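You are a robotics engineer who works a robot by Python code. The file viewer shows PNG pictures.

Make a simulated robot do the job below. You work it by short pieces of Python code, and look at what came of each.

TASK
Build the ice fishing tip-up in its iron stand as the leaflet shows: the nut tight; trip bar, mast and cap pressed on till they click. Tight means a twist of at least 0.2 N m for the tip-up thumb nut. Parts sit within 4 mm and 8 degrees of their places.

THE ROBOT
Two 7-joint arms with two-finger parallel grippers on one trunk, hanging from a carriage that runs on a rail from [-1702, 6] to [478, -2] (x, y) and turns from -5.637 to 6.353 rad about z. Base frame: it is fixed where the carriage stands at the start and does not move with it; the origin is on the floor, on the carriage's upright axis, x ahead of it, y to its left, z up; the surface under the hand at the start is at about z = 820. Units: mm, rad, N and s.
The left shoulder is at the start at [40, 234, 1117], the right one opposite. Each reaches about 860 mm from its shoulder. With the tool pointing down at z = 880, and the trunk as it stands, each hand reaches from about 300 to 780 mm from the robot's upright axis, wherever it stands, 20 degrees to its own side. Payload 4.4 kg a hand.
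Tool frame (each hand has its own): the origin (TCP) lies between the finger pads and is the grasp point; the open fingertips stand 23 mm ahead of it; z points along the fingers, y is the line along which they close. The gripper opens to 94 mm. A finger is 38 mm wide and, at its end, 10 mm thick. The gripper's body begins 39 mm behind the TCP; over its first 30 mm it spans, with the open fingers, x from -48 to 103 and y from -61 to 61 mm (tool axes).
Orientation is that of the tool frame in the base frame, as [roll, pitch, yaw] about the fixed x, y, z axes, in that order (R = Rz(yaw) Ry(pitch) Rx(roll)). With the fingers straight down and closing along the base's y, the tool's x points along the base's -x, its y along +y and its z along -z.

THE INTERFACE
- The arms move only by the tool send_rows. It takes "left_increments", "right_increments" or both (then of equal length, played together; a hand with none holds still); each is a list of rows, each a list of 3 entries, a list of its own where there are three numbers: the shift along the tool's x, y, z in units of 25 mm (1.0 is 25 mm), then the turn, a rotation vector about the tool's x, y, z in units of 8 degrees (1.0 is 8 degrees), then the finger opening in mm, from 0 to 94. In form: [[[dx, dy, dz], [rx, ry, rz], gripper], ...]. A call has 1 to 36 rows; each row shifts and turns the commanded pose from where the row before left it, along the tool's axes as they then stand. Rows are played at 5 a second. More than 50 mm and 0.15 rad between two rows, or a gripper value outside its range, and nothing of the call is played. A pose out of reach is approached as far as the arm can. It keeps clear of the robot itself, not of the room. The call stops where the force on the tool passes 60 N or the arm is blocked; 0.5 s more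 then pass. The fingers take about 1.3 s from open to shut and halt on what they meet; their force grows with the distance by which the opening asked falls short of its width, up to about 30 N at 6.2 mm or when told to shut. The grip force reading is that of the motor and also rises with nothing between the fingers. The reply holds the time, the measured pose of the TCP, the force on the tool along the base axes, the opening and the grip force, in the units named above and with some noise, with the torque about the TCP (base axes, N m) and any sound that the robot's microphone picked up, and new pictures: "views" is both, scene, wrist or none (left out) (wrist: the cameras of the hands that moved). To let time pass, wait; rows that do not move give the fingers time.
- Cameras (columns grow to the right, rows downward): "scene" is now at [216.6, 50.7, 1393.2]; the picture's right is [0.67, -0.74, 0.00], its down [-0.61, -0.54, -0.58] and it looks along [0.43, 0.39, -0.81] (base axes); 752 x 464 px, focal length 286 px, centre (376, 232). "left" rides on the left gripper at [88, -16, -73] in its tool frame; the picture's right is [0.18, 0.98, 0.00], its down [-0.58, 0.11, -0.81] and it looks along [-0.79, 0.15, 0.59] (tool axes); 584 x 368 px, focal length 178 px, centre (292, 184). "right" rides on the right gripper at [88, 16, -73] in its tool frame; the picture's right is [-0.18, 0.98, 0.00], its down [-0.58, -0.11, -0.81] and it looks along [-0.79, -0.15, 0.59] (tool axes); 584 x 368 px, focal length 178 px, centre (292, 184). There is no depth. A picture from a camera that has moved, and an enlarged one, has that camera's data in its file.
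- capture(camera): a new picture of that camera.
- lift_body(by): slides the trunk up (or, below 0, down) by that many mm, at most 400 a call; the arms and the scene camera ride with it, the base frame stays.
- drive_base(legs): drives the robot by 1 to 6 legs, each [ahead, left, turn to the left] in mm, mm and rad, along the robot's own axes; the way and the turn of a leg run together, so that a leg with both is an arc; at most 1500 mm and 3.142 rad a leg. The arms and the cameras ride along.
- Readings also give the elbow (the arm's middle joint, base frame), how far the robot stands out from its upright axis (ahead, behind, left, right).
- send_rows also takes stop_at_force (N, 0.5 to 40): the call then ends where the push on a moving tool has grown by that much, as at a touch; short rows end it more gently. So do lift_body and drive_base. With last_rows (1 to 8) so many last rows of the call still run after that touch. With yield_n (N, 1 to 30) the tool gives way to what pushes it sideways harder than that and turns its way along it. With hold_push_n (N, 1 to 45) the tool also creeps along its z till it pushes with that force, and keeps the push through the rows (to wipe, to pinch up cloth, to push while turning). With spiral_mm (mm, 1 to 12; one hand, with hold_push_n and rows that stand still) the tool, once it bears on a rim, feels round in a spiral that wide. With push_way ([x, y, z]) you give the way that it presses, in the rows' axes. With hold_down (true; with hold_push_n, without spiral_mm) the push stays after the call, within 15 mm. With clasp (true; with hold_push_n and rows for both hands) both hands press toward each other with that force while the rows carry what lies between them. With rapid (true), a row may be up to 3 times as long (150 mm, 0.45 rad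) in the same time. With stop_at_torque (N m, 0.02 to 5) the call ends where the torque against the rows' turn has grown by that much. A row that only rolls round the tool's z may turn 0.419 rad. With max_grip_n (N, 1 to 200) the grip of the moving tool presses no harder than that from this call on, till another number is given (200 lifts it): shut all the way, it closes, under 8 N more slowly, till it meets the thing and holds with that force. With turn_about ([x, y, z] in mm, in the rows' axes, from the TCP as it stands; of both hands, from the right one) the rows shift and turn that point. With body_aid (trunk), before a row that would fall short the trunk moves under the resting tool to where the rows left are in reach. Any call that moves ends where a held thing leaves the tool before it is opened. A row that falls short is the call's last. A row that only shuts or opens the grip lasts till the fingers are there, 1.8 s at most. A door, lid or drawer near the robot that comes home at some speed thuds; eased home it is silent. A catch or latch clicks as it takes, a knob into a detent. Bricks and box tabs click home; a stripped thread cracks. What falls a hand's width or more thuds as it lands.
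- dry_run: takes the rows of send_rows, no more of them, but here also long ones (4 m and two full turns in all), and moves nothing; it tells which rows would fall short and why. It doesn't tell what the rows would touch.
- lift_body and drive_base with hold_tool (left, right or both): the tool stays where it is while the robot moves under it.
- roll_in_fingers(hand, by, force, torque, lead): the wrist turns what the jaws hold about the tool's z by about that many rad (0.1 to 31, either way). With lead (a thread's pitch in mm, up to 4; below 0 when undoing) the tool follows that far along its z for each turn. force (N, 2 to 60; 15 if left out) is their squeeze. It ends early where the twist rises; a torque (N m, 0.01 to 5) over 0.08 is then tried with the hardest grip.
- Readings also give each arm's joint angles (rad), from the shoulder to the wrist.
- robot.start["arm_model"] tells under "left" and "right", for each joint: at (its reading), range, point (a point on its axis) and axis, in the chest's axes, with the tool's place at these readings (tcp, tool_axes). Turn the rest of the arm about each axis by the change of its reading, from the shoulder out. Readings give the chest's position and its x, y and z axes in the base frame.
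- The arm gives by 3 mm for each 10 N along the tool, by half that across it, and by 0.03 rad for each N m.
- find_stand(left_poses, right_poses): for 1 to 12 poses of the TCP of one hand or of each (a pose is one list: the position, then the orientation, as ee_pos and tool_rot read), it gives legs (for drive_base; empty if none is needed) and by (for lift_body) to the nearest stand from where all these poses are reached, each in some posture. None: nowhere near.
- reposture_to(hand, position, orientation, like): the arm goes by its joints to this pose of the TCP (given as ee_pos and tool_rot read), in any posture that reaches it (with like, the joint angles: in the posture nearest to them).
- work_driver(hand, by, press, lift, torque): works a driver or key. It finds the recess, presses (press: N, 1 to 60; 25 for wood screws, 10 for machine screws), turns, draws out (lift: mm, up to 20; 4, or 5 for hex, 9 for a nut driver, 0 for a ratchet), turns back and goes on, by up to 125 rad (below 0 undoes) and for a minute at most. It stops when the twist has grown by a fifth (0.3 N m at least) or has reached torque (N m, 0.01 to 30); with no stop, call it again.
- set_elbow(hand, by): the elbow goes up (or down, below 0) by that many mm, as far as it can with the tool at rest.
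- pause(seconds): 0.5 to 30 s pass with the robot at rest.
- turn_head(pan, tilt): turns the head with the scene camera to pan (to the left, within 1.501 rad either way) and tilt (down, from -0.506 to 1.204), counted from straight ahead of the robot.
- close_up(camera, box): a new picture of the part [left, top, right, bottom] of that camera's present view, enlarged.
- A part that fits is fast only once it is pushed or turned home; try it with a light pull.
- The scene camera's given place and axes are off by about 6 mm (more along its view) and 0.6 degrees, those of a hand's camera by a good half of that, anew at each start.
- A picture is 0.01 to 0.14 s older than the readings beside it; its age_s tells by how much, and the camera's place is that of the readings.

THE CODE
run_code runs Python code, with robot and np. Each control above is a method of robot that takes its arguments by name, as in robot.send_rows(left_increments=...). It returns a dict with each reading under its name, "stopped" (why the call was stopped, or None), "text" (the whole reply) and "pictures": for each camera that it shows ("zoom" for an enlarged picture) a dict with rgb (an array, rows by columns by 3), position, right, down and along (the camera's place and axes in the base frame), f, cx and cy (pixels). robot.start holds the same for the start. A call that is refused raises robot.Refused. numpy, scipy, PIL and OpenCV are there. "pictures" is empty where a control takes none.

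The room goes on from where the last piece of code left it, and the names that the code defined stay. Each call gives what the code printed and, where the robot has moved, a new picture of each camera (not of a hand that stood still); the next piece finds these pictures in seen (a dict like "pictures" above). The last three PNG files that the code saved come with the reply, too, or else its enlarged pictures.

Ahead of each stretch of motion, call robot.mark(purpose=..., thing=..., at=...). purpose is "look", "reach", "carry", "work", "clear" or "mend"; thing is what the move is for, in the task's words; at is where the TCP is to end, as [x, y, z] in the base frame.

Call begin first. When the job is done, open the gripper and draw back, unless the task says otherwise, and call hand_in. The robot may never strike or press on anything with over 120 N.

Request:
begin()

```text
The code runs in /workdir/runs/start0.
time: 0.0
left_ee_pos: [359.1, 470.8, 1130.6]
left_tool_rot: [3.141, 0.0, -3.141]
left_ft_force: [-0.1, -0.1, -0.3]
left_moment: [0.03, -0.01, 0.03]
left_gripper_width: 94.2
left_grip_force: 0.1
left_joint angles: [0.148, 2.035, 0.023, 1.997, 2.063, -1.541, 0.387]
left_elbow: [44.4, 569.9, 1286.6]
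right_ee_pos: [495.3, 97.3, 1101.4]
right_tool_rot: [-3.141, -0.002, -3.141]
right_ft_force: [-0.4, 0.5, -0.2]
right_moment: [0.01, 0.06, 0.04]
right_gripper_width: 93.8
right_grip_force: 0.1
right_joint angles: [1.838, 0.024, -1.508, 1.37, -1.321, 1.689, -1.773]
right_elbow: [401.3, -213.0, 1216.5]
trunk travel left (down, up): [-334.0, 436.0]
robot x, y, heading: [2.5, -0.3, -0.003]
stands out: [544.0, 94.0, 649.0, 295.0]
chest position: [1.0, 0.9, 1116.1]
chest axes: [[1.0, 0.0, 0.0], [0.0, 1.0, 0.0], [0.0, 0.0, 1.0]]
head pan, tilt: [0.731, 0.951]
at 0 s; pictures: scene, right, left
```

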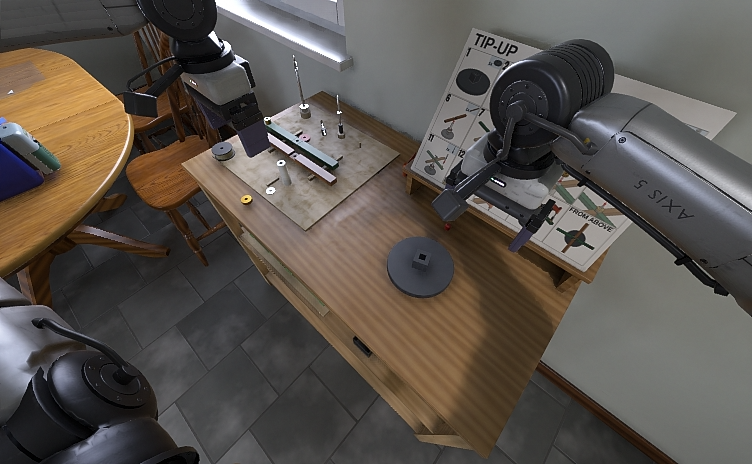

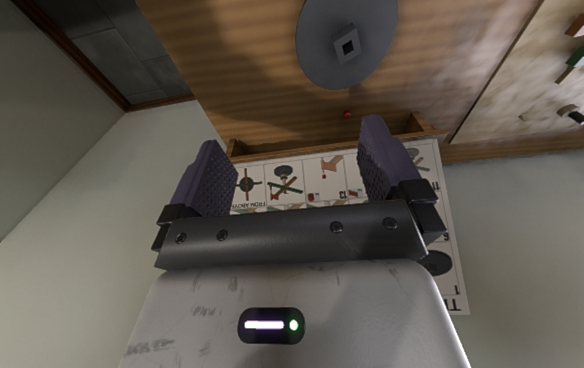

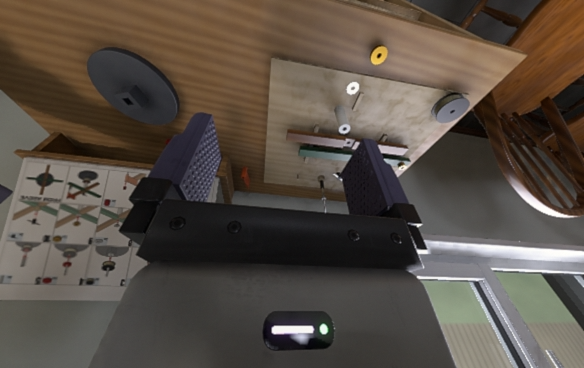

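```python
print(robot.start.keys())
print(robot.start['arm_model'])
from PIL import Image
def zoom(cam, box, name):
    r = robot.close_up(camera=cam, box=box)
    p = r['pictures']['zoom']
    Image.fromarray(p['rgb']).save(name)
    return p
p1=zoom('scene',[190,40,410,240],'a.png')
p2=zoom('left',[0,140,180,310],'b.png')
p3=zoom('scene',[400,20,660,280],'c.png')
print({k:v for k,v in p1.items() if k!='rgb'}, p1['rgb'].shape)
```

```text
dict_keys(['stopped', 'text', 'time', 'left_ee_pos', 'left_tool_rot', 'left_ft_force', 'left_moment', 'left_gripper_width', 'left_grip_force', 'left_joint angles', 'left_elbow', 'right_ee_pos', 'right_tool_rot', 'right_ft_force', 'right_moment', 'right_gripper_width', 'right_grip_force', 'right_joint angles', 'right_elbow', 'trunk travel left (down, up)', 'robot x, y, heading', 'stands out', 'chest position', 'chest axes', 'head pan, tilt', 'pictures', 'arm_model'])
{'left': {'at': [0.14783, 2.0347, 0.02286, 1.99596, 2.0628, -1.54078, 0.38816], 'range': [[-1.15192, 2.96706], [-0.40143, 2.56563], [-2.56563, 2.56563], [0.03491, 2.51327], [-2.86234, 2.86234], [-2.00713, 2.00713], [-3.00197, 3.00197]], 'point': [[40.0, 161.4, 0.0], [40.0, 234.4, 0.0], [32.6, 334.8, 49.7], [46.1, 569.0, 171.0], [153.3, 554.9, 182.6], [358.1, 471.2, 176.0], [358.2, 471.2, 121.0]], 'axis': [[0.0, -1.0, 0.0], [0.9891, 0.0, 0.1474], [0.0659, -0.8943, -0.4425], [0.1544, 0.4473, -0.881], [-0.9253, 0.3781, 0.0299], [-0.3783, -0.9257, -0.0001], [-0.0001, 0.0, 1.0]], 'slides': [False, False, False, False, False, False, False], 'tcp': [358.2, 471.2, 14.0], 'tool_axes': [[-1.0, -0.0003, -0.0001], [-0.0003, 1.0, 0.0], [0.0001, 0.0, -1.0]]}, 'right': {'at': [1.83748, 0.02461, -1.50831, 1.36973, -1.32156, 1.68878, -1.7736], 'range': [[-1.15192, 2.96706], [-0.40143, 2.56563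], [-2.56563, 2.56563], [0.03491, 2.51327], [-2.86234, 2.86234], [-2.00713, 2.00713], [-3.00197, 3.00197]], 'point': [[40.0, -161.4, 0.0], [40.0, -234.3, 0.0], [148.3, -237.1, 29.6], [401.4, -212.4, 100.8], [451.7, -118.0, 120.7], [495.9, 97.3, 146.9], [495.9, 97.3, 91.9]], 'axis': [[0.0, -1.0, 0.0], [0.2635, 0.0, -0.9647], [0.9644, -0.0246, 0.2635], [-0.2645, -0.0625, 0.9624], [0.1997, 0.9727, 0.1181], [-0.9796, 0.2011, 0.0001], [0.0, 0.0004, -1.0]], 'slides': [False, False, False, False, False, False, False], 'tcp': [495.9, 97.3, -15.1], 'tool_axes': [[-1.0, -0.0004, 0.0], [-0.0004, 1.0, 0.0004], [0.0, 0.0004, -1.0]]}}
{'position': array([ 216.6,   50.7, 1393.2]), 'right': array([ 0.6674, -0.7447,  0.    ]), 'down': array([-0.6065, -0.5436, -0.5802]), 'along': array([ 0.4321,  0.3873, -0.8144]), 'f': 663.9, 'cx': 552.3, 'cy': 445.4, 'age_s': 0.023} (464, 752, 3)
at 0 s; pictures: a.png, b.png, c.png
```

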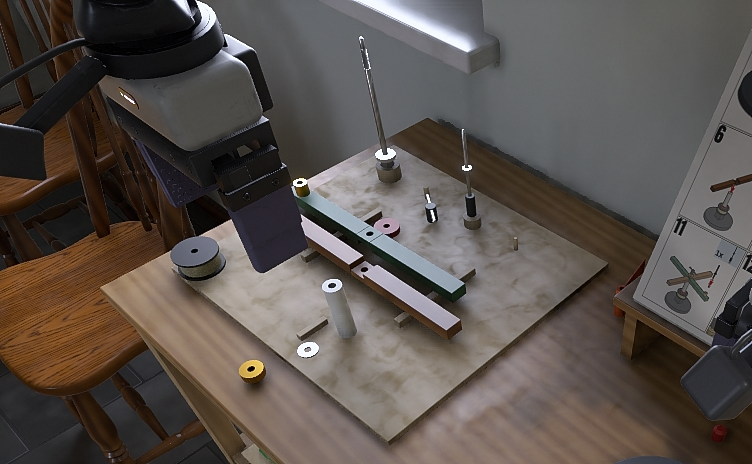

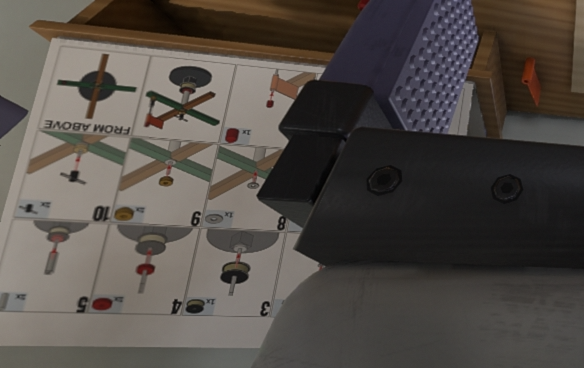

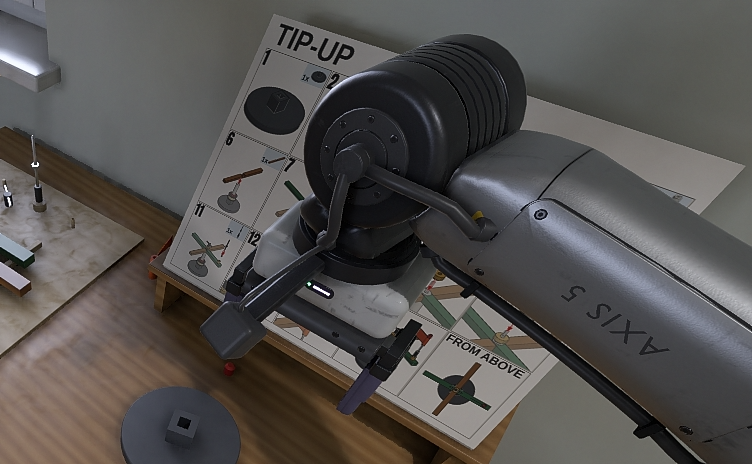

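```python
def zoom(cam, box, name, rot=0):
    r = robot.close_up(camera=cam, box=box)
    p = r['pictures']['zoom']
    im=Image.fromarray(p['rgb'])
    if rot: im=im.rotate(rot)
    im.save(name)
    return p
p1=zoom('right',[220,130,380,230],'a.png',180)
p2=zoom('left',[0,150,135,235],'b.png',180)
p3=zoom('left',[0,215,135,300],'c.png',180)
```

```text
at 0 s; pictures: a.png, b.png, c.png
```

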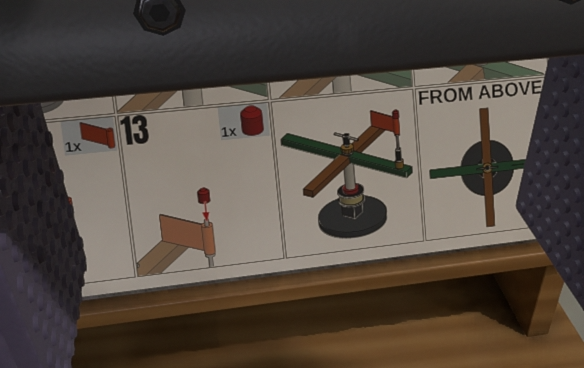

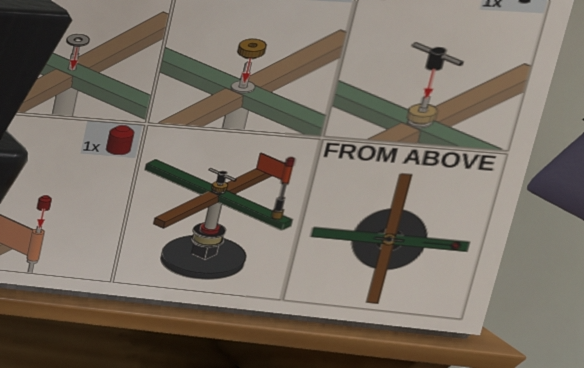

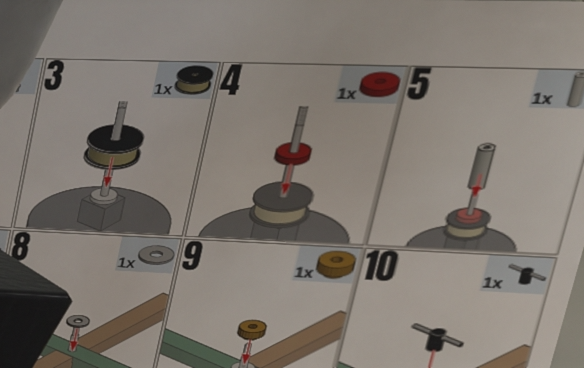

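```python
p1=zoom('scene',[420,35,545,112],'a.png')
p2=zoom('scene',[405,85,530,162],'b.png')
p3=zoom('scene',[390,125,515,202],'c.png')
```

```text
at 0 s; pictures: a.png, b.png, c.png
```

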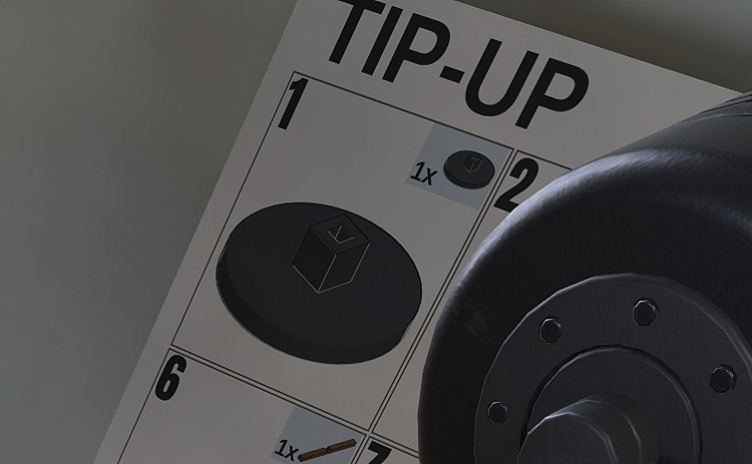

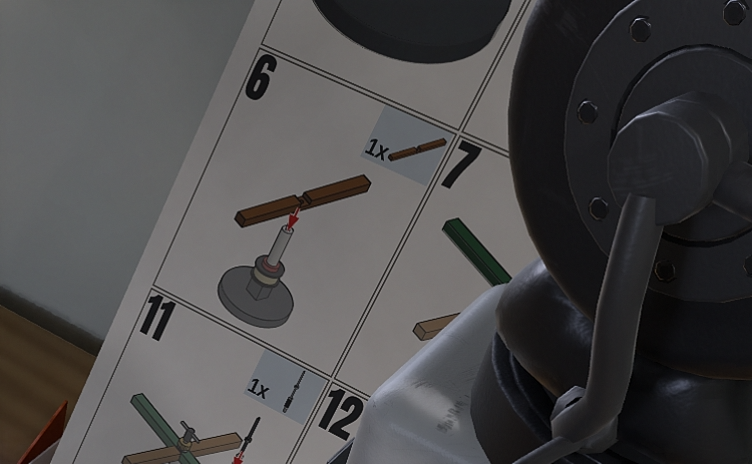

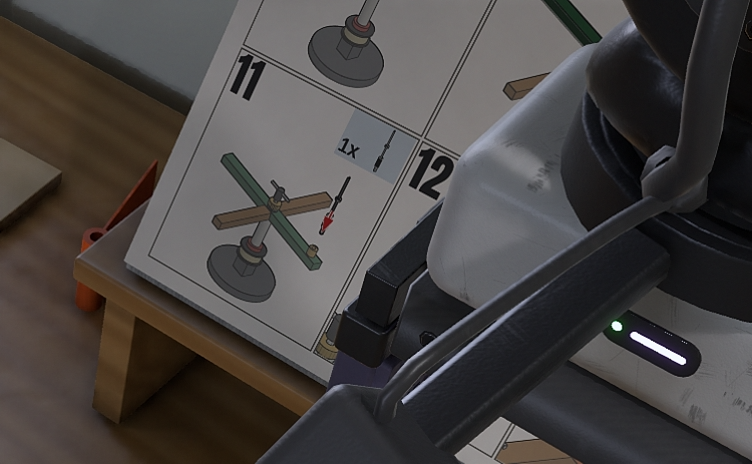

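```python
p1=zoom('scene',[250,45,375,122],'a.png')
p2=zoom('scene',[250,100,375,177],'b.png')
p3=zoom('scene',[205,135,330,212],'c.png')
```

```text
at 0 s; pictures: a.png, b.png, c.png
```

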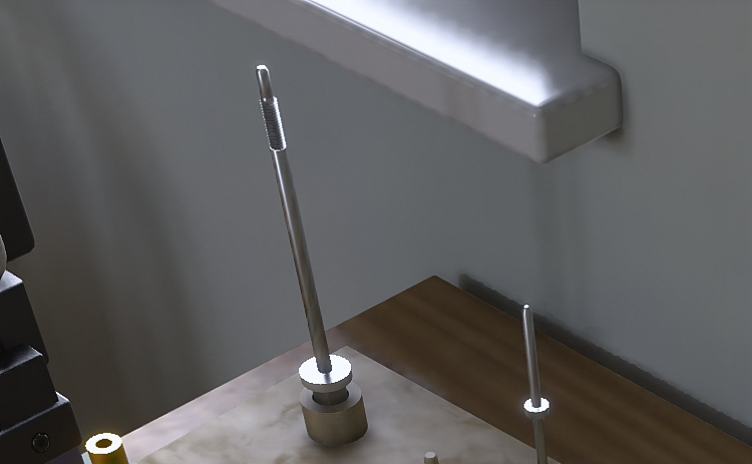

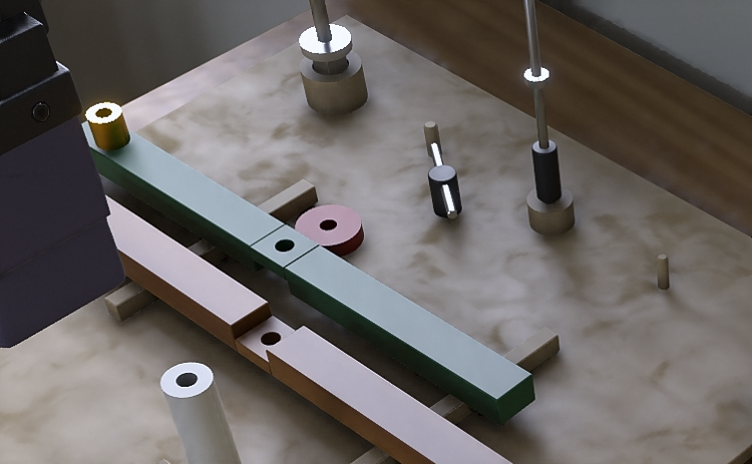

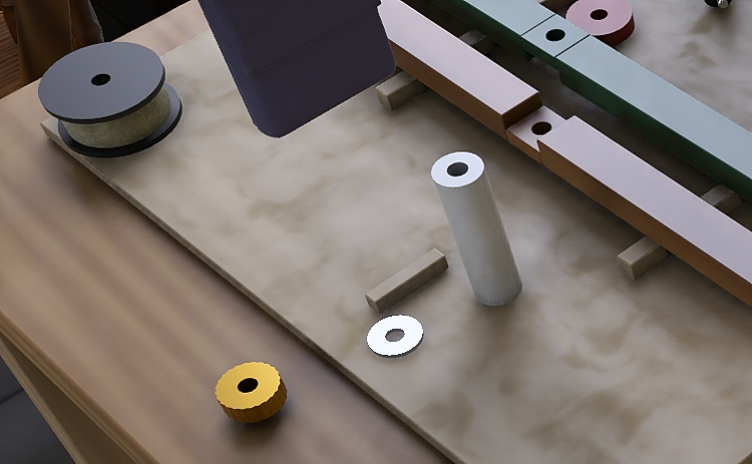

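```python
from scipy.spatial.transform import Rotation as Rot
import cv2
def ray(p,u,v):
    d=np.array(p['along'])+np.array(p['right'])*(u-p['cx'])/p['f']+np.array(p['down'])*(v-p['cy'])/p['f']
    return np.array(p['position'],float), d/np.linalg.norm(d)
def onz(p,u,v,z):
    o,d=ray(p,u,v); return o+d*(z-o[2])/d[2]
def proj(p,X):
    d=np.array(X,float)-p['position']; z=d@p['along']
    return np.array([p['cx']+p['f']*(d@p['right'])/z, p['cy']+p['f']*(d@p['down'])/z])
def tri(*obs):
    A=np.zeros((3,3));b=np.zeros(3);rs=[]
    for p,u,v in obs:
        o,d=ray(p,u,v);M=np.eye(3)-np.outer(d,d);A+=M;b+=M@o;rs.append((o,M))
    X=np.linalg.solve(A,b)
    return X,[round(float(np.linalg.norm(M@(X-o))),1) for o,M in rs]
np.set_printoptions(precision=3,suppress=True)
S1,S2,S3=p1,p2,p3
L1=zoom('left',[280,95,410,177],'a.png')
L2=zoom('left',[230,140,360,222],'b.png')
L3=zoom('left',[335,35,485,130],'c.png')
```

```text
at 0 s; pictures: a.png, b.png, c.png
```

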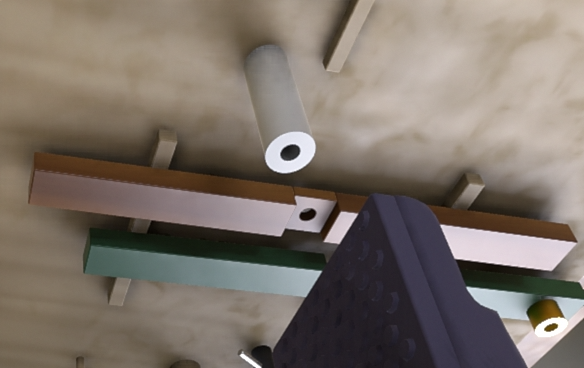

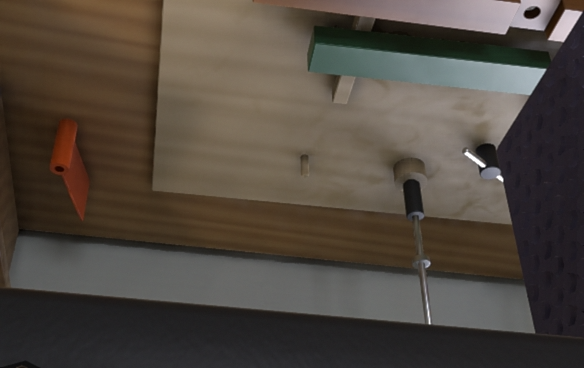

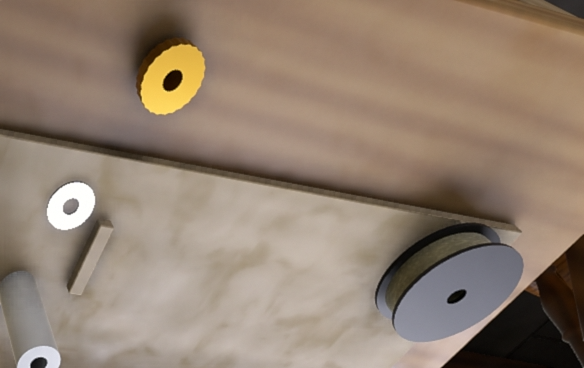

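```python
S4=zoom('scene',[360,215,500,301],'a.png')
R1=zoom('right',[260,5,440,125],'b.png')
L4=zoom('left',[70,40,210,130],'c.png')
```

```text
at 0 s; pictures: a.png, b.png, c.png
```

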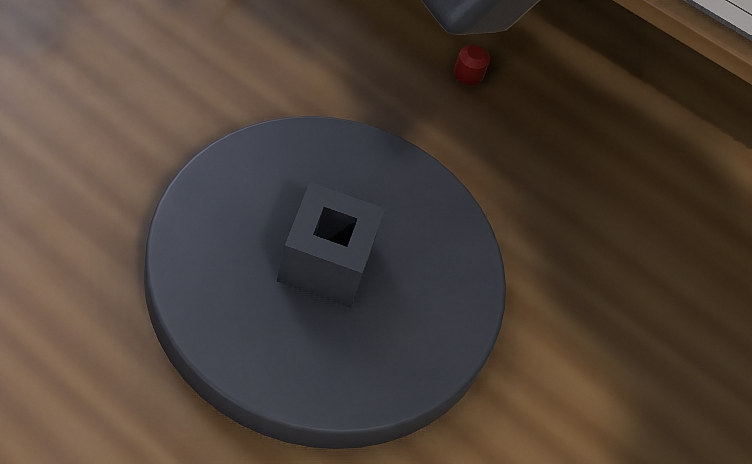

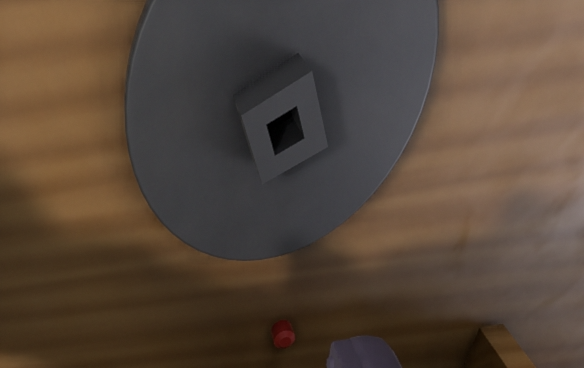

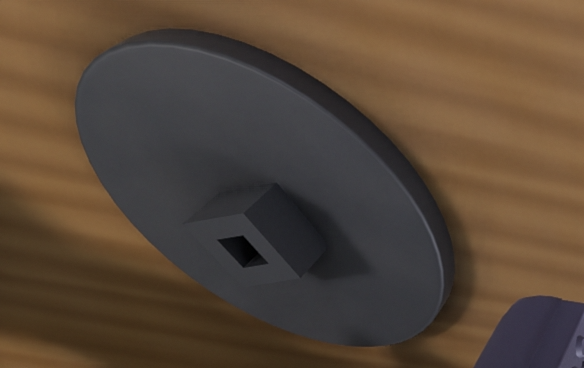

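```python
for n,o in {
'socket':[(S4,335.5,227),(R1,285.5,131),(L4,242,251.5)],
'socketSR':[(S4,335.5,227),(R1,285.5,131)],
'socketLR':[(R1,285.5,131),(L4,242,251.5)],
'cap':[(S4,475,53),(R1,284,340)],
'tube':[(S3,457.5,169.5),(L1,290,152)],
'nut':[(S3,247.5,385),(L3,173,80)],
'washer':[(S3,395,335),(L3,71,206)],
'spool':[(S3,100.5,79.5),(L3,457,296.5)],
'brownhole':[(S3,541.5,128),(L1,307.5,214.5)],
'brass':[(S2,104,112),(L1,551,327)],
'mastcollar':[(S2,537,74),(L2,421.5,264)],
'trip':[(S2,443,174),(L2,490,173)],
'peg':[(S2,663.5,257),(L2,305,175)],
}.items(): print(n,*tri(*o))
for n,(p,u,v,z) in {'spindle base':(S2,337,96,826),'red':(S2,328,225,836),'greenhole':(S2,285,245,850),'flag':(L2,68,126,820)}.items(): print(n,onz(p,u,v,z))
for p,pts in [(S4,[(323,207),(357,218),(348,247),(313,235)]),(R1,[(297,106),(304,138),(275,156),(266,125)]),(L4,[(217,238),(245,236),(267,264),(240,267)])]:
    P=np.array([onz(p,u,v,864) for u,v in pts]);print(P)
    print([ (round(np.linalg.norm(P[i]-P[i-1]),1), round(np.degrees(np.arctan2(*(P[i]-P[i-1])[[1,0]]))%90,1)) for i in range(4)])
for p,pts in [(S4,[(310,183),(384,208),(363,272),(285,245)]),(R1,[(312,70),(328,146),(263,183),(240,115)])]:
    P=np.array([onz(p,u,v,864) for u,v in pts]);print(P)
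    print([ (round(np.linalg.norm(P[i]-P[i-1]),1), round(np.degrees(np.arctan2(*(P[i]-P[i-1])[[1,0]]))%90,1)) for i in range(4)])
```

```text
socket [507.992 178.225 873.693] [3.7, 3.8, 0.5]
socketSR [502.862 175.439 885.835] [3.5, 3.5]
socketLR [509.462 175.427 869.8  ] [0.6, 0.6]
cap [564.014 167.123 945.351] [3.3, 3.3]
tube [468.549 596.43  909.498] [3.4, 3.4]
nut [356.969 616.947 855.664] [2.9, 2.9]
washer [417.887 601.959 847.594] [3.2, 3.2]
spool [411.571 804.318 878.787] [4.3, 4.3]
brownhole [539.842 648.54  857.852] [3.5, 3.5]
brass [582.049 826.876 876.42 ] [4.7, 4.7]
mastcollar [711.787 637.169 918.375] [2.6, 2.6]
trip [680.549 683.494 857.539] [3.1, 3.1]
peg [710.759 556.707 854.279] [2.8, 2.8]
spindle base [721.075 824.567 826.   ]
red [633.766 724.852 836.   ]
greenhole [598.454 711.479 850.   ]
flag [725.282 385.341 820.   ]
[[518.8   193.768 864.   ]
 [523.744 180.576 864.   ]
 [510.585 175.373 864.   ]
 [505.742 188.944 864.   ]]
[(np.float64(13.9), np.float64(20.3)), (np.float64(14.1), np.float64(20.5)), (np.float64(14.2), np.float64(21.6)), (np.float64(14.4), np.float64(19.6))]
[[502.055 180.891 864.   ]
 [515.218 185.139 864.   ]
 [520.155 172.009 864.   ]
 [506.734 167.278 864.   ]]
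[(np.float64(14.4), np.float64(19.0)), (np.float64(13.8), np.float64(17.9)), (np.float64(14.0), np.float64(20.6)), (np.float64(14.2), np.float64(19.4))]
[[509.122 162.534 864.   ]
 [505.558 176.12  864.   ]
 [519.164 179.15  864.   ]
 [523.366 165.327 864.   ]]
[(np.float64(14.5), np.float64(11.1)), (np.float64(14.0), np.float64(14.7)), (np.float64(13.9), np.float64(12.6)), (np.float64(14.4), np.float64(16.9))]
[[524.411 204.515 864.   ]
 [534.758 175.261 864.   ]
 [505.43  164.377 864.   ]
 [494.719 194.432 864.   ]]
[(np.float64(31.4), np.float64(18.8)), (np.float64(31.0), np.float64(19.5)), (np.float64(31.3), np.float64(20.4)), (np.float64(31.9), np.float64(19.6))]
[[490.228 186.301 864.   ]
 [520.631 196.708 864.   ]
 [530.899 166.673 864.   ]
 [500.661 155.38  864.   ]]
[(np.float64(32.6), np.float64(18.6)), (np.float64(32.1), np.float64(18.9)), (np.float64(31.7), np.float64(18.9)), (np.float64(32.3), np.float64(20.5))]
at 0 s; pictures: none, as the robot has not moved
```

```python
G1=zoom('scene',[100,30,320,166],'a.png')
G2=zoom('scene',[400,120,620,256],'b.png')
R0=zoom('right',[130,90,470,304],'c.png')
b=onz(S1,337,432,826); print(b)
def hz(p,u,v,xy):
    o,d=ray(p,u,v); t=((np.array(xy[:2])-o[:2])@d[:2])/(d[:2]@d[:2]); return o+t*d
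for n,(u,v) in {'top':(262,67),'thr top':(268,99),'thr bot':(278,149),'collar top':(325,369),'holder top':(332,395)}.items(): print(n,hz(S1,u,v,b))
b=onz(S2,551,222,826); print(b)
for n,(p,u,v) in {'top':(S1,526,306),'collar':(S2,537,74),'foot top':(S2,544,146),'holder top':(S2,550,200)}.items(): print(n,hz(p,u,v,b))
b=onz(S3,497,287,826); print(b,hz(S3,457.5,169.5,b))
b=onz(S3,120,118,828); print(b,hz(S3,100.5,79.5,b))
```

```text
[717.827 820.703 826.   ]
top [ 719.769  819.432 1017.305]
thr top [ 719.399  819.676 1003.034]
thr bot [719.05  819.905 979.876]
collar top [718.634 820.177 863.95 ]
holder top [719.229 819.788 848.407]
[721.809 650.892 826.   ]
top [723.011 649.876 961.105]
collar [722.932 649.943 911.05 ]
foot top [722.481 650.325 871.337]
holder top [722.416 650.38  839.459]
[479.082 615.279 826.   ] [479.621 615.028 895.602]
[426.351 848.117 828.   ] [426.813 847.996 851.272]
at 0 s; pictures: a.png, b.png, c.png
```

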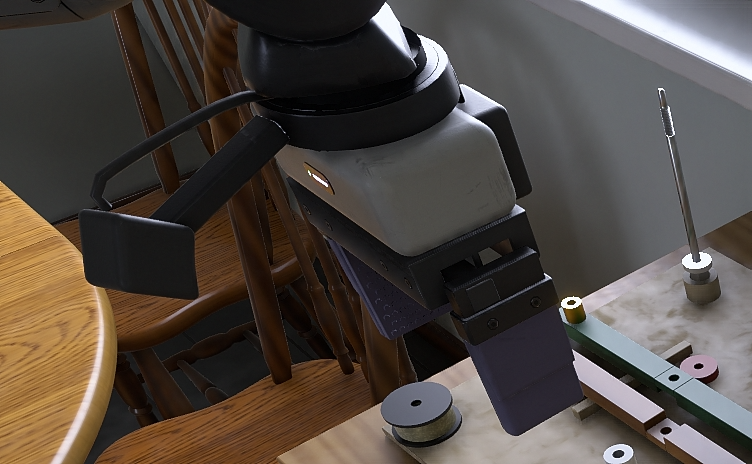

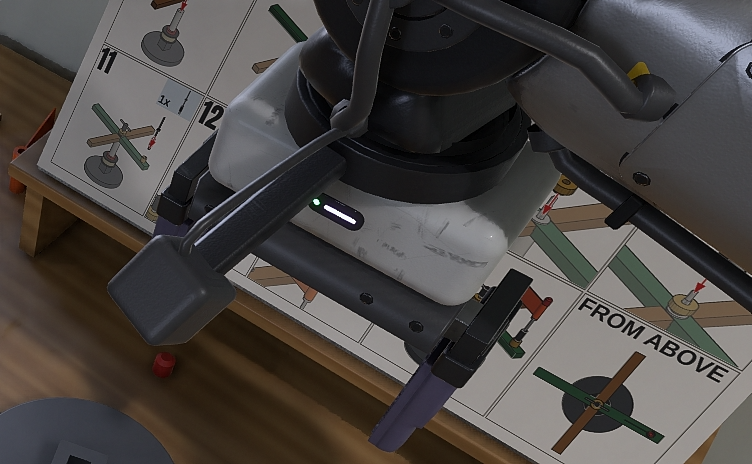

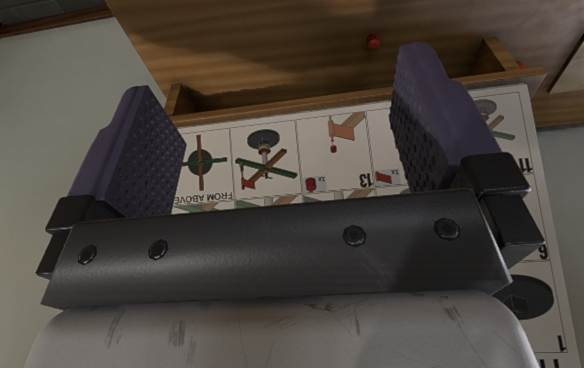

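```python
r=robot.capture(camera='scene'); print(r.keys()); print(r['text'])
S0=r['pictures']['scene']
L0=robot.capture(camera='left')['pictures']['left']; RR0=robot.capture(camera='right')['pictures']['right']
for p in (S0,L0,RR0): print({k:v for k,v in p.items() if k!='rgb'})
for n,(u,v,z) in {'table BL':(322,91,820),'table FL':(181,164,820),'table FR':(487,458,820),'board FR':(304,232,824),'board BR':(399,153,824),'easel foot L':(408,194,820),'easel foot R':(559,291,820),'cap':(447,229,820)}.items(): print(n,onz(S0,u,v,z))
def onx(p,u,v,x):
    o,d=ray(p,u,v); return o+d*(x-o[0])/d[0]
w=onz(S1,462,275,820); print('wall?',w)
a=onx(S1,618,65,815); print(a, onz(S1,540,107,a[2]))
import inspect
print([m for m in dir(robot) if not m.startswith('_')])
```

```text
dict_keys(['stopped', 'text', 'taken', 'pictures'])
taken
{'position': array([ 216.6,   50.7, 1393.2]), 'right': array([ 0.667, -0.745,  0.   ]), 'down': array([-0.607, -0.544, -0.58 ]), 'along': array([ 0.432,  0.387, -0.814]), 'f': 286.2, 'cx': 376.0, 'cy': 232.0, 'age_s': 0.023}
{'position': array([ 270.6,  454. , 1202.3]), 'right': array([-0.186,  0.983, -0.001]), 'down': array([0.581, 0.111, 0.806]), 'along': array([ 0.792,  0.149, -0.592]), 'f': 178.2, 'cx': 292.0, 'cy': 184.0, 'age_s': 0.032}
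{'position': array([ 407. ,  113.6, 1173.6]), 'right': array([0.184, 0.983, 0.001]), 'down': array([ 0.582, -0.11 ,  0.806]), 'along': array([ 0.792, -0.147, -0.592]), 'f': 178.2, 'cx': 292.0, 'cy': 184.0, 'age_s': 0.023}
table BL [872.672 913.52  820.   ]
table FL [319.519 918.153 820.   ]
table FR [312.099 -98.295 820.   ]
board FR [401.255 452.331 824.   ]
board BR [784.843 466.132 824.   ]
easel foot L [673.106 343.153 820.   ]
easel foot R [666.941 -72.613 820.   ]
cap [644.93  198.379 820.   ]
wall? [886.599 901.972 820.   ]
[ 815.     674.018 1029.226] [ 762.237  671.112 1029.226]
['Refused', 'start']
at 0 s; pictures: none, as the robot has not moved
```

```python
from scipy.spatial.transform import Slerp
from scipy.optimize import least_squares
ST=dict(robot.start)
def E2R(e): return Rot.from_euler('xyz',e).as_matrix()
def R2E(R): return Rot.from_matrix(R).as_euler('xyz')
def ori(psi,tilt=0):
    # psi: azimuth (deg) of the camera side; tilt>0: camera side up (fingers point toward psi)
    a=np.array([np.cos(np.radians(psi)),np.sin(np.radians(psi)),0]);u=np.array([0,0,1.]);t=np.radians(tilt)
    x=a*np.cos(t)+u*np.sin(t); z=a*np.sin(t)-u*np.cos(t)
    return np.column_stack([x,np.cross(z,x),z])
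def meas(h,r=None):
    r=r or ST; return np.array(r[h+'_ee_pos'],float),E2R(r[h+'_tool_rot'])
CMD={h:meas(h) for h in('left','right')}; GRIP={'left':94,'right':94}
def plan(h,wps,v=40,w=0.13,blend=40,n=None,acc=3):
    P=[CMD[h][0]]+[np.array(p,float) for p,_ in wps]; Rs=[CMD[h][1]]+[R for _,R in wps]
    seg=[max(np.linalg.norm(P[i+1]-P[i])/v,Rot.from_matrix(Rs[i].T@Rs[i+1]).magnitude()/w,1e-3) for i in range(len(wps))]
    T=np.r_[0,np.cumsum(seg)]; sl=Slerp(T,Rot.from_matrix(np.array(Rs))); P=np.array(P)
    lin=lambda t: np.array([np.interp(t,T,P[:,k]) for k in range(3)])
    def pos(t):
        for i in range(1,len(T)-1):
            b=min(blend/v,seg[i-1]*.45,seg[i]*.45)
            if abs(t-T[i])<b:
                s=(t-T[i]+b)/(2*b); return (1-s)**2*lin(T[i]-b)+2*s*(1-s)*P[i]+s*s*lin(T[i]+b)
        return lin(t)
    def prof(N): 
        k=np.arange(N); return np.minimum(1,np.minimum((k+1)/(acc+1),(N-k)/(acc+1)))
    N=1
    while prof(N).sum()<T[-1]: N+=1
    if n: N=max(N,n)
    s=np.cumsum(prof(N)); s=np.minimum(s/s[-1]*T[-1],T[-1])
    return [(pos(t),sl(t).as_matrix()) for t in s]
def torows(h,poses,grip=None):
    p,R=CMD[h]; rows=[]; g=GRIP[h] if grip is None else grip
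    for i,(q,Q) in enumerate(poses):
        gi=g(i,len(poses)) if callable(g) else g
        rows.append([(R.T@(q-p)/25).tolist(),(Rot.from_matrix(R.T@Q).as_rotvec()/np.radians(8)).tolist(),float(gi)]); p,R=q,Q
    return rows
def rep(h):
    p,R=meas(h)
    print(h,'t',ST['time'],'pos',p,'err',(p-CMD[h][0]).round(1),'rot err',np.degrees(Rot.from_matrix(R@CMD[h][1].T).as_rotvec()).round(2),'F',ST[h+'_ft_force'],'M',ST[h+'_moment'],'w',ST[h+'_gripper_width'],'gf',ST[h+'_grip_force'],'q',np.round(ST[h+'_joint angles'],2),'stop',ST['stopped'],{k:v for k,v in LAST.items() if k not in robot.start})
def upd(r):
    global LAST
    LAST=r; ST.update(r); return r
def send(h,poses,grip=None,**kw):
    rows=torows(h,poses,grip)
    for i in range(0,len(rows),36):
        r=upd(robot.send_rows(**{h+'_increments':rows[i:i+36]},**kw))
        if r['stopped']: break
    GRIP[h]=rows[-1][2]; CMD[h]=poses[-1]; rep(h)
    if r['stopped'] or 'hold_push_n' in kw or 'yield_n' in kw: CMD[h]=meas(h)
    return r
def move(h,wps,grip=None,v=40,w=0.13,blend=40,n=None,still=0,**kw):
    ps=plan(h,wps,v,w,blend,n); return send(h,ps+[ps[-1]]*still,grip,**kw)
def dry(h,wps,**kw):
    ps=plan(h,wps,**kw)
    if len(ps)>36: ps=[ps[int(round(i))] for i in np.linspace(0,len(ps)-1,36)]
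    r=robot.dry_run(**{h+'_increments':torows(h,ps)}); print(len(ps),r['text']); return r
AM=robot.start['arm_model']
def fk(h,q):
    m=AM[h];R=np.eye(3);t=np.zeros(3);pts=[]
    for i in range(7):
        c=np.array(m['point'][i]);pts.append(R@c+t)
        Q=Rot.from_rotvec(np.array(m['axis'][i])*(q[i]-m['at'][i])).as_matrix()
        t=R@(c-Q@c)+t;R=R@Q
    return R@np.array(m['tcp'])+t,R@np.array(m['tool_axes']).T,np.array(pts)
print(fk('left',ST['left_joint angles'])[:2], ori(180))
r=dry('right',[([450,-45,1060],ori(290,-50))])
print(r.keys())
```

```text
(array([357.992, 470.913,  14.005]), array([[-1.   ,  0.002, -0.   ],
       [ 0.002,  1.   ,  0.   ],
       [ 0.   ,  0.   , -1.   ]])) [[-1.  0. -0.]
 [ 0.  1.  0.]
 [ 0.  0. -1.]]
19 right hand would fall short: row 13, 14, 15, 16, 17, 18 (row 13: joint 7 at its end (1 is at the shoulder); short by 5.0 mm and 0.07 rad; another posture of the arm reaches the last pose; with body_aid the robot looks for a place from which the rows are in reach)
dict_keys(['stopped', 'text', 'right hand would fall short', 'pictures'])
at 0 s; pictures: scene
```

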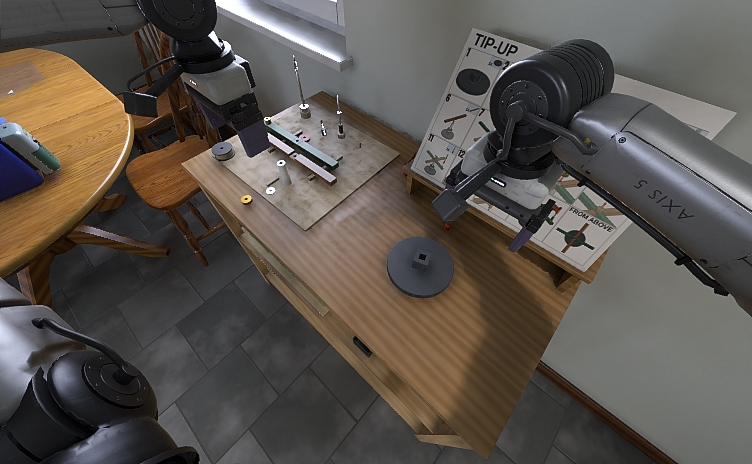

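```python
for psi,t in [(100,90),(100,80),(110,85)]:
    r=dry('right',[([410,-55,1060],ori(psi,t))])
```

```text
19 every row is in reach
18 every row is in reach
18 every row is in reach
at 0 s; pictures: scene
```

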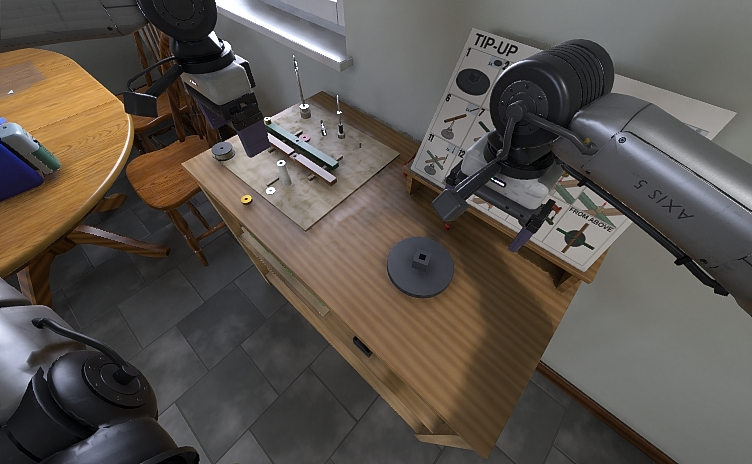

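```python
robot.mark(purpose='clear',thing='leaflet and iron stand',at=[425,-50,1060])
r=move('right',[([425,-50,1060],ori(105,90))])
print(r['text'])
def rectify(p,quad,W,H):
    M=cv2.getPerspectiveTransform(np.float32(quad),np.float32([[0,0],[W,0],[W,H],[0,H]]))
    return cv2.warpPerspective(p['rgb'],M,(W,H),flags=cv2.INTER_CUBIC)
def mosaic(cam,box,k=6):
    W,H=(752,464) if cam=='scene' else (584,368); f0=286.2 if cam=='scene' else 178.2
    w,h=W//k,H//k; out=np.zeros(((box[3]-box[1])*k,(box[2]-box[0])*k,3),np.uint8); ps=[]
    base=dict(f=f0*k,cx=(W/2-box[0])*k,cy=(H/2-box[1])*k)
    for y in range(box[1],box[3],h-4):
        for x in range(box[0],box[2],w-4):
            x0=max(0,min(x-1,W-w));y0=max(0,min(y-1,H-h))
            p=robot.close_up(camera=cam,box=[x0,y0,x0+w,y0+h])['pictures']['zoom'];ps.append(p)
            s=base['f']/p['f'];M=np.float32([[s,0,base['cx']-.5-s*(p['cx']-.5)],[0,s,base['cy']-.5-s*(p['cy']-.5)]])
            im=cv2.warpAffine(p['rgb'],M,out.shape[1::-1]);m=cv2.warpAffine(np.full(p['rgb'].shape[:2],255,np.uint8),M,out.shape[1::-1])==255
            out[m]=im[m]
    for key in('position','right','down','along'): base[key]=np.mean([p[key] for p in ps],0)
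    base['rgb']=out;return base
def save(a,name,g=1.0,rot=0):
    if isinstance(a,dict):a=a['rgb']
    im=Image.fromarray((255*(a/255.)**g).astype(np.uint8))
    if rot: im=im.rotate(rot,expand=True)
    im.save(name)
import time;t=time.time()
LF=mosaic('scene',[405,20,745,280]);print(time.time()-t)
q=(np.array([(472,28),(737,112),(586,272),(411,169)])-[405,20])*6
leaf=rectify(LF,q,1800,1350)
save(leaf,'a.png',.7)
```

```text
right t 4.0 pos [ 425.2  -50.5 1059.3] err [ 0.2 -0.5 -0.7] rot err [ 0.09 -0.32 -0.23] F [1.0, -0.6, 0.0] M [0.01, -0.02, 0.02] w 93.8 gf 0.0 q [ 1.04  0.77 -1.05  2.   -0.58  0.77 -1.19] stop None {"right joints allow a turn about the tool's z of": [5.411, -2.269]}
time: 4.0
left_ee_pos: [359.0, 470.8, 1130.6]
left_tool_rot: [3.141, 0.0, -3.141]
left_ft_force: [0.2, -0.5, -0.4]
left_moment: [0.03, 0.03, -0.02]
left_gripper_width: 94.2
left_grip_force: 0.1
left_joint angles: [0.148, 2.035, 0.024, 1.995, 2.065, -1.541, 0.387]
left_elbow: [45.6, 568.0, 1288.9]
right_ee_pos: [425.2, -50.5, 1059.3]
right_tool_rot: [1.541, -1.565, -2.854]
right_ft_force: [1.0, -0.6, 0.0]
right_moment: [0.01, -0.02, 0.02]
right_gripper_width: 93.8
right_grip_force: 0.0
right_joint angles: [1.04, 0.768, -1.052, 2.005, -0.579, 0.77, -1.189]
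right_elbow: [294.1, -476.1, 983.4]
right joints allow a turn about the tool's z of: [5.411, -2.269]
trunk travel left (down, up): [-334.0, 436.0]
robot x, y, heading: [2.5, -0.3, -0.003]
stands out: [525.0, 94.0, 649.0, 554.0]
chest position: [0.9, 0.9, 1115.6]
chest axes: [[1.0, 0.0, -0.0001], [0.0, 1.0, 0.0], [0.0001, 0.0, 1.0]]
head pan, tilt: [0.731, 0.951]
7.1521830558776855
at 4 s; pictures: scene, right, a.png
```

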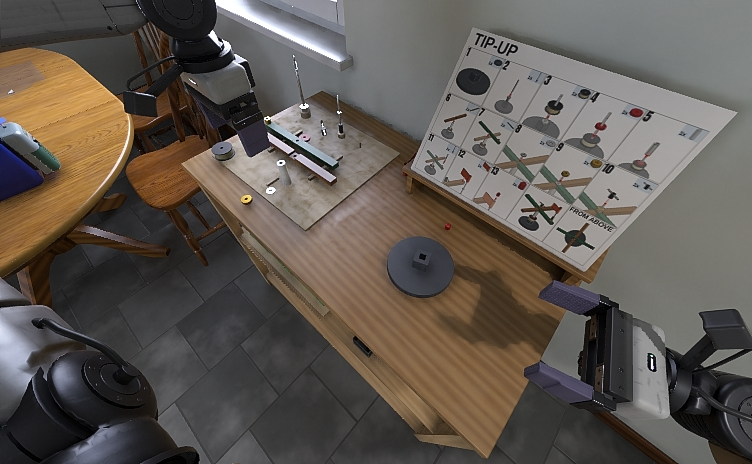

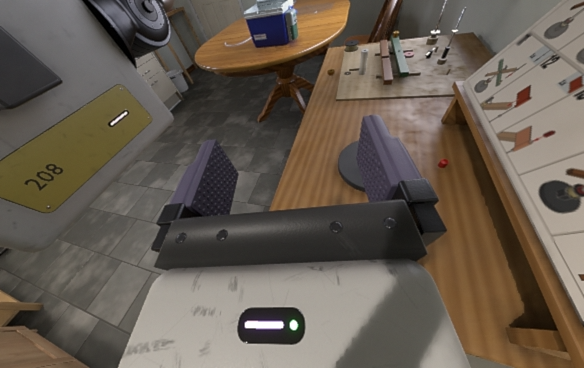

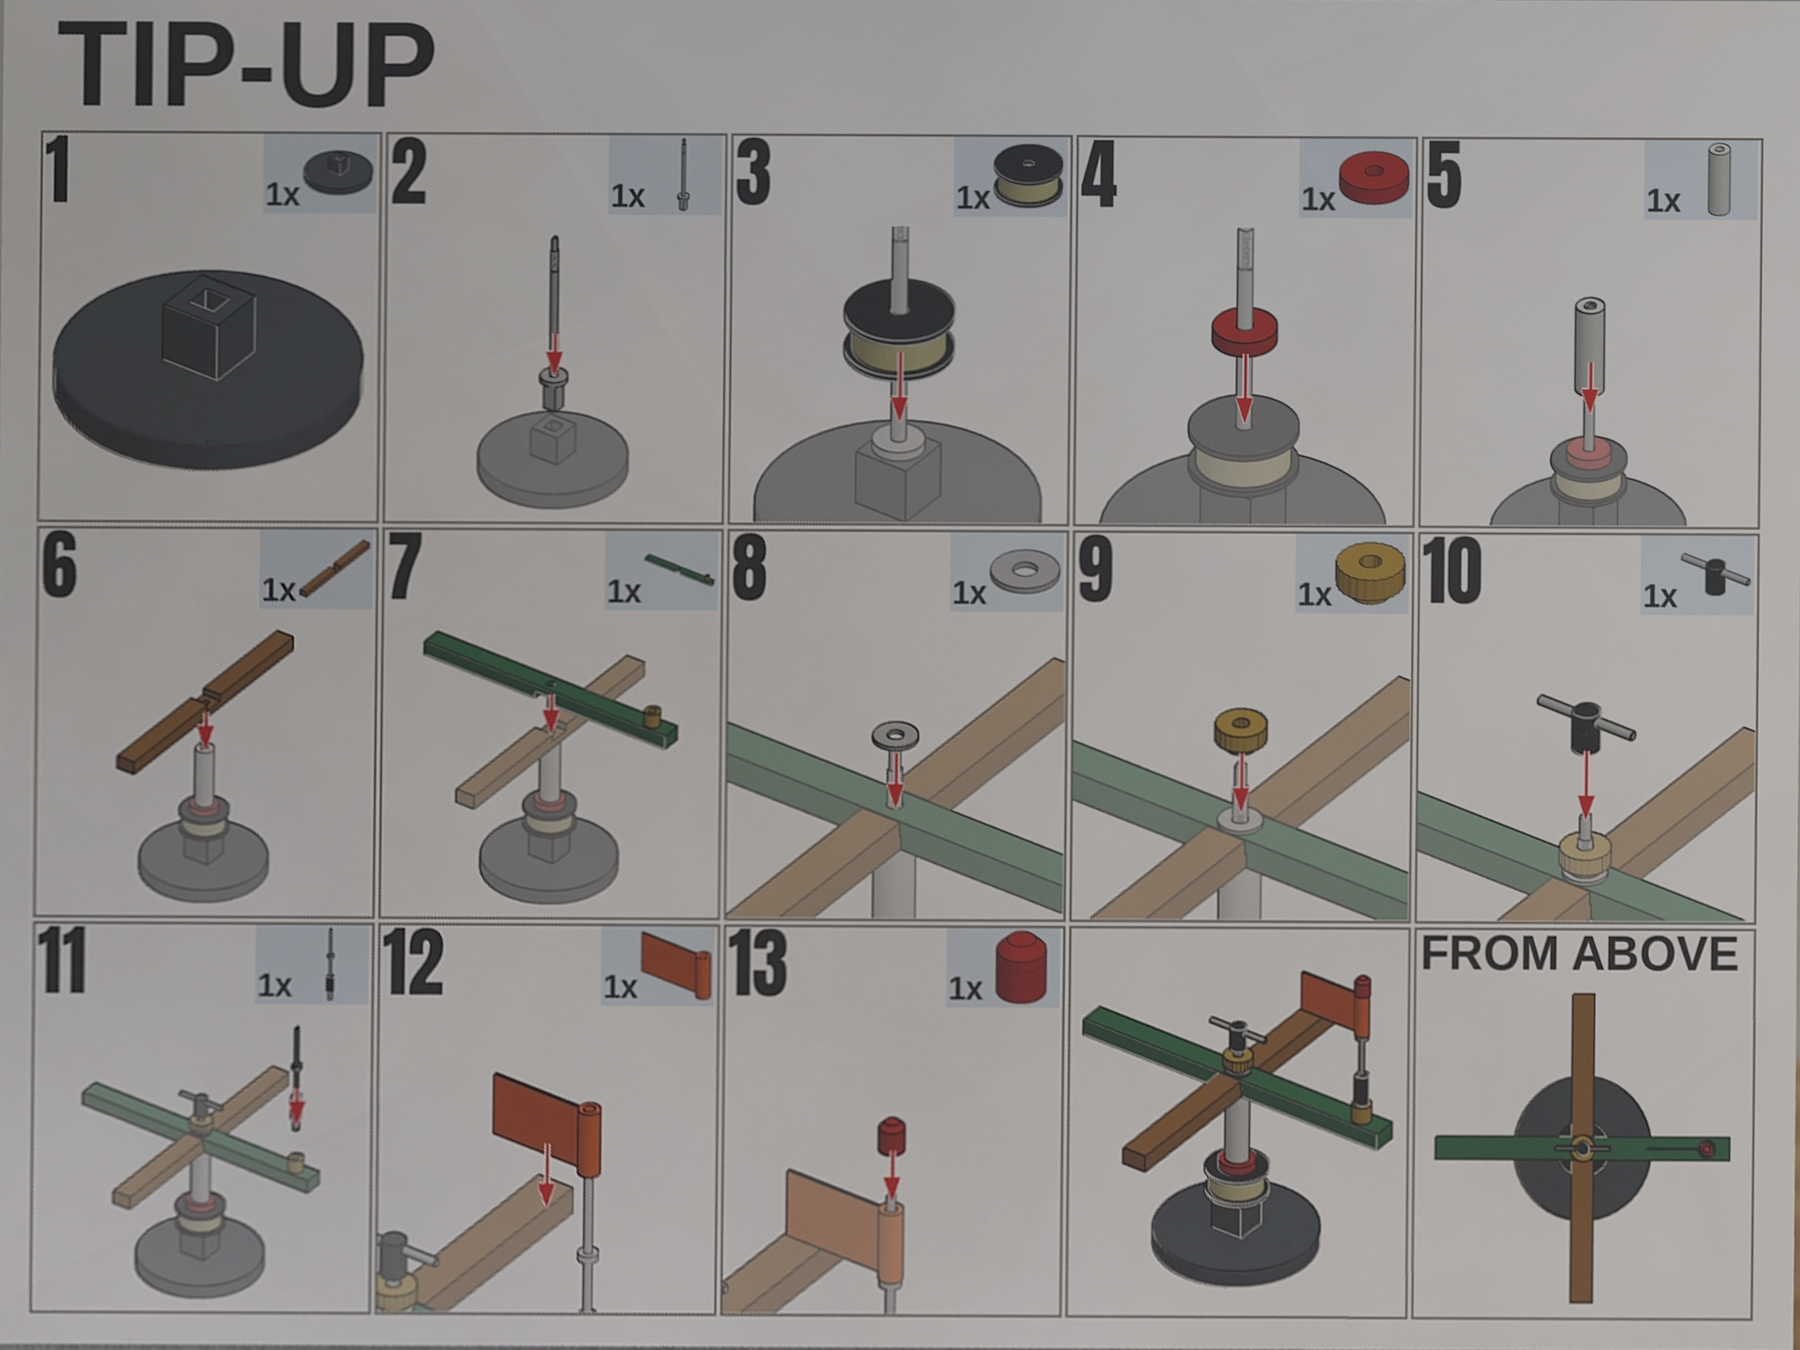

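```python
def camtool(p,h,r):
    t,R=meas(h,r); return R.T@(p['position']-t), R.T@np.column_stack([p['right'],p['down'],p['along']])
np.set_printoptions(precision=4,suppress=True)
print(camtool(RR0,'right',robot.start)); print(camtool(seen['right'],'right',ST)); print(camtool(L0,'left',ST))
print(onx(seen['right'],172,118,120),onx(seen['right'],40,250,120))
SA=mosaic('scene',[170,45,420,240]); save(SA,'a.png',.8)
LA=mosaic('left',[225,35,535,220]); save(LA,'b.png',.8)
RB=mosaic('right',[315,0,500,175]); save(RB,'c.png',.8)
STB=dict(ST)
```

```text
(array([ 88.4345,  16.3096, -72.033 ]), array([[-0.1843, -0.5801, -0.7934],
       [ 0.9829, -0.1105, -0.1475],
       [-0.0022, -0.807 ,  0.5905]]))
(array([ 88.124 ,  15.5224, -72.0949]), array([[-0.1853, -0.5821, -0.7917],
       [ 0.9826, -0.1079, -0.1506],
       [ 0.0023, -0.806 ,  0.5921]]))
(array([ 88.4099, -16.7051, -71.7099]), array([[ 0.1855, -0.5814, -0.7922],
       [ 0.9827,  0.111 ,  0.1486],
       [ 0.0017, -0.8061,  0.5918]]))
[120.     114.6327 988.8375] [ 120.    -141.974  987.866]
at 4 s; pictures: a.png, b.png, c.png
```

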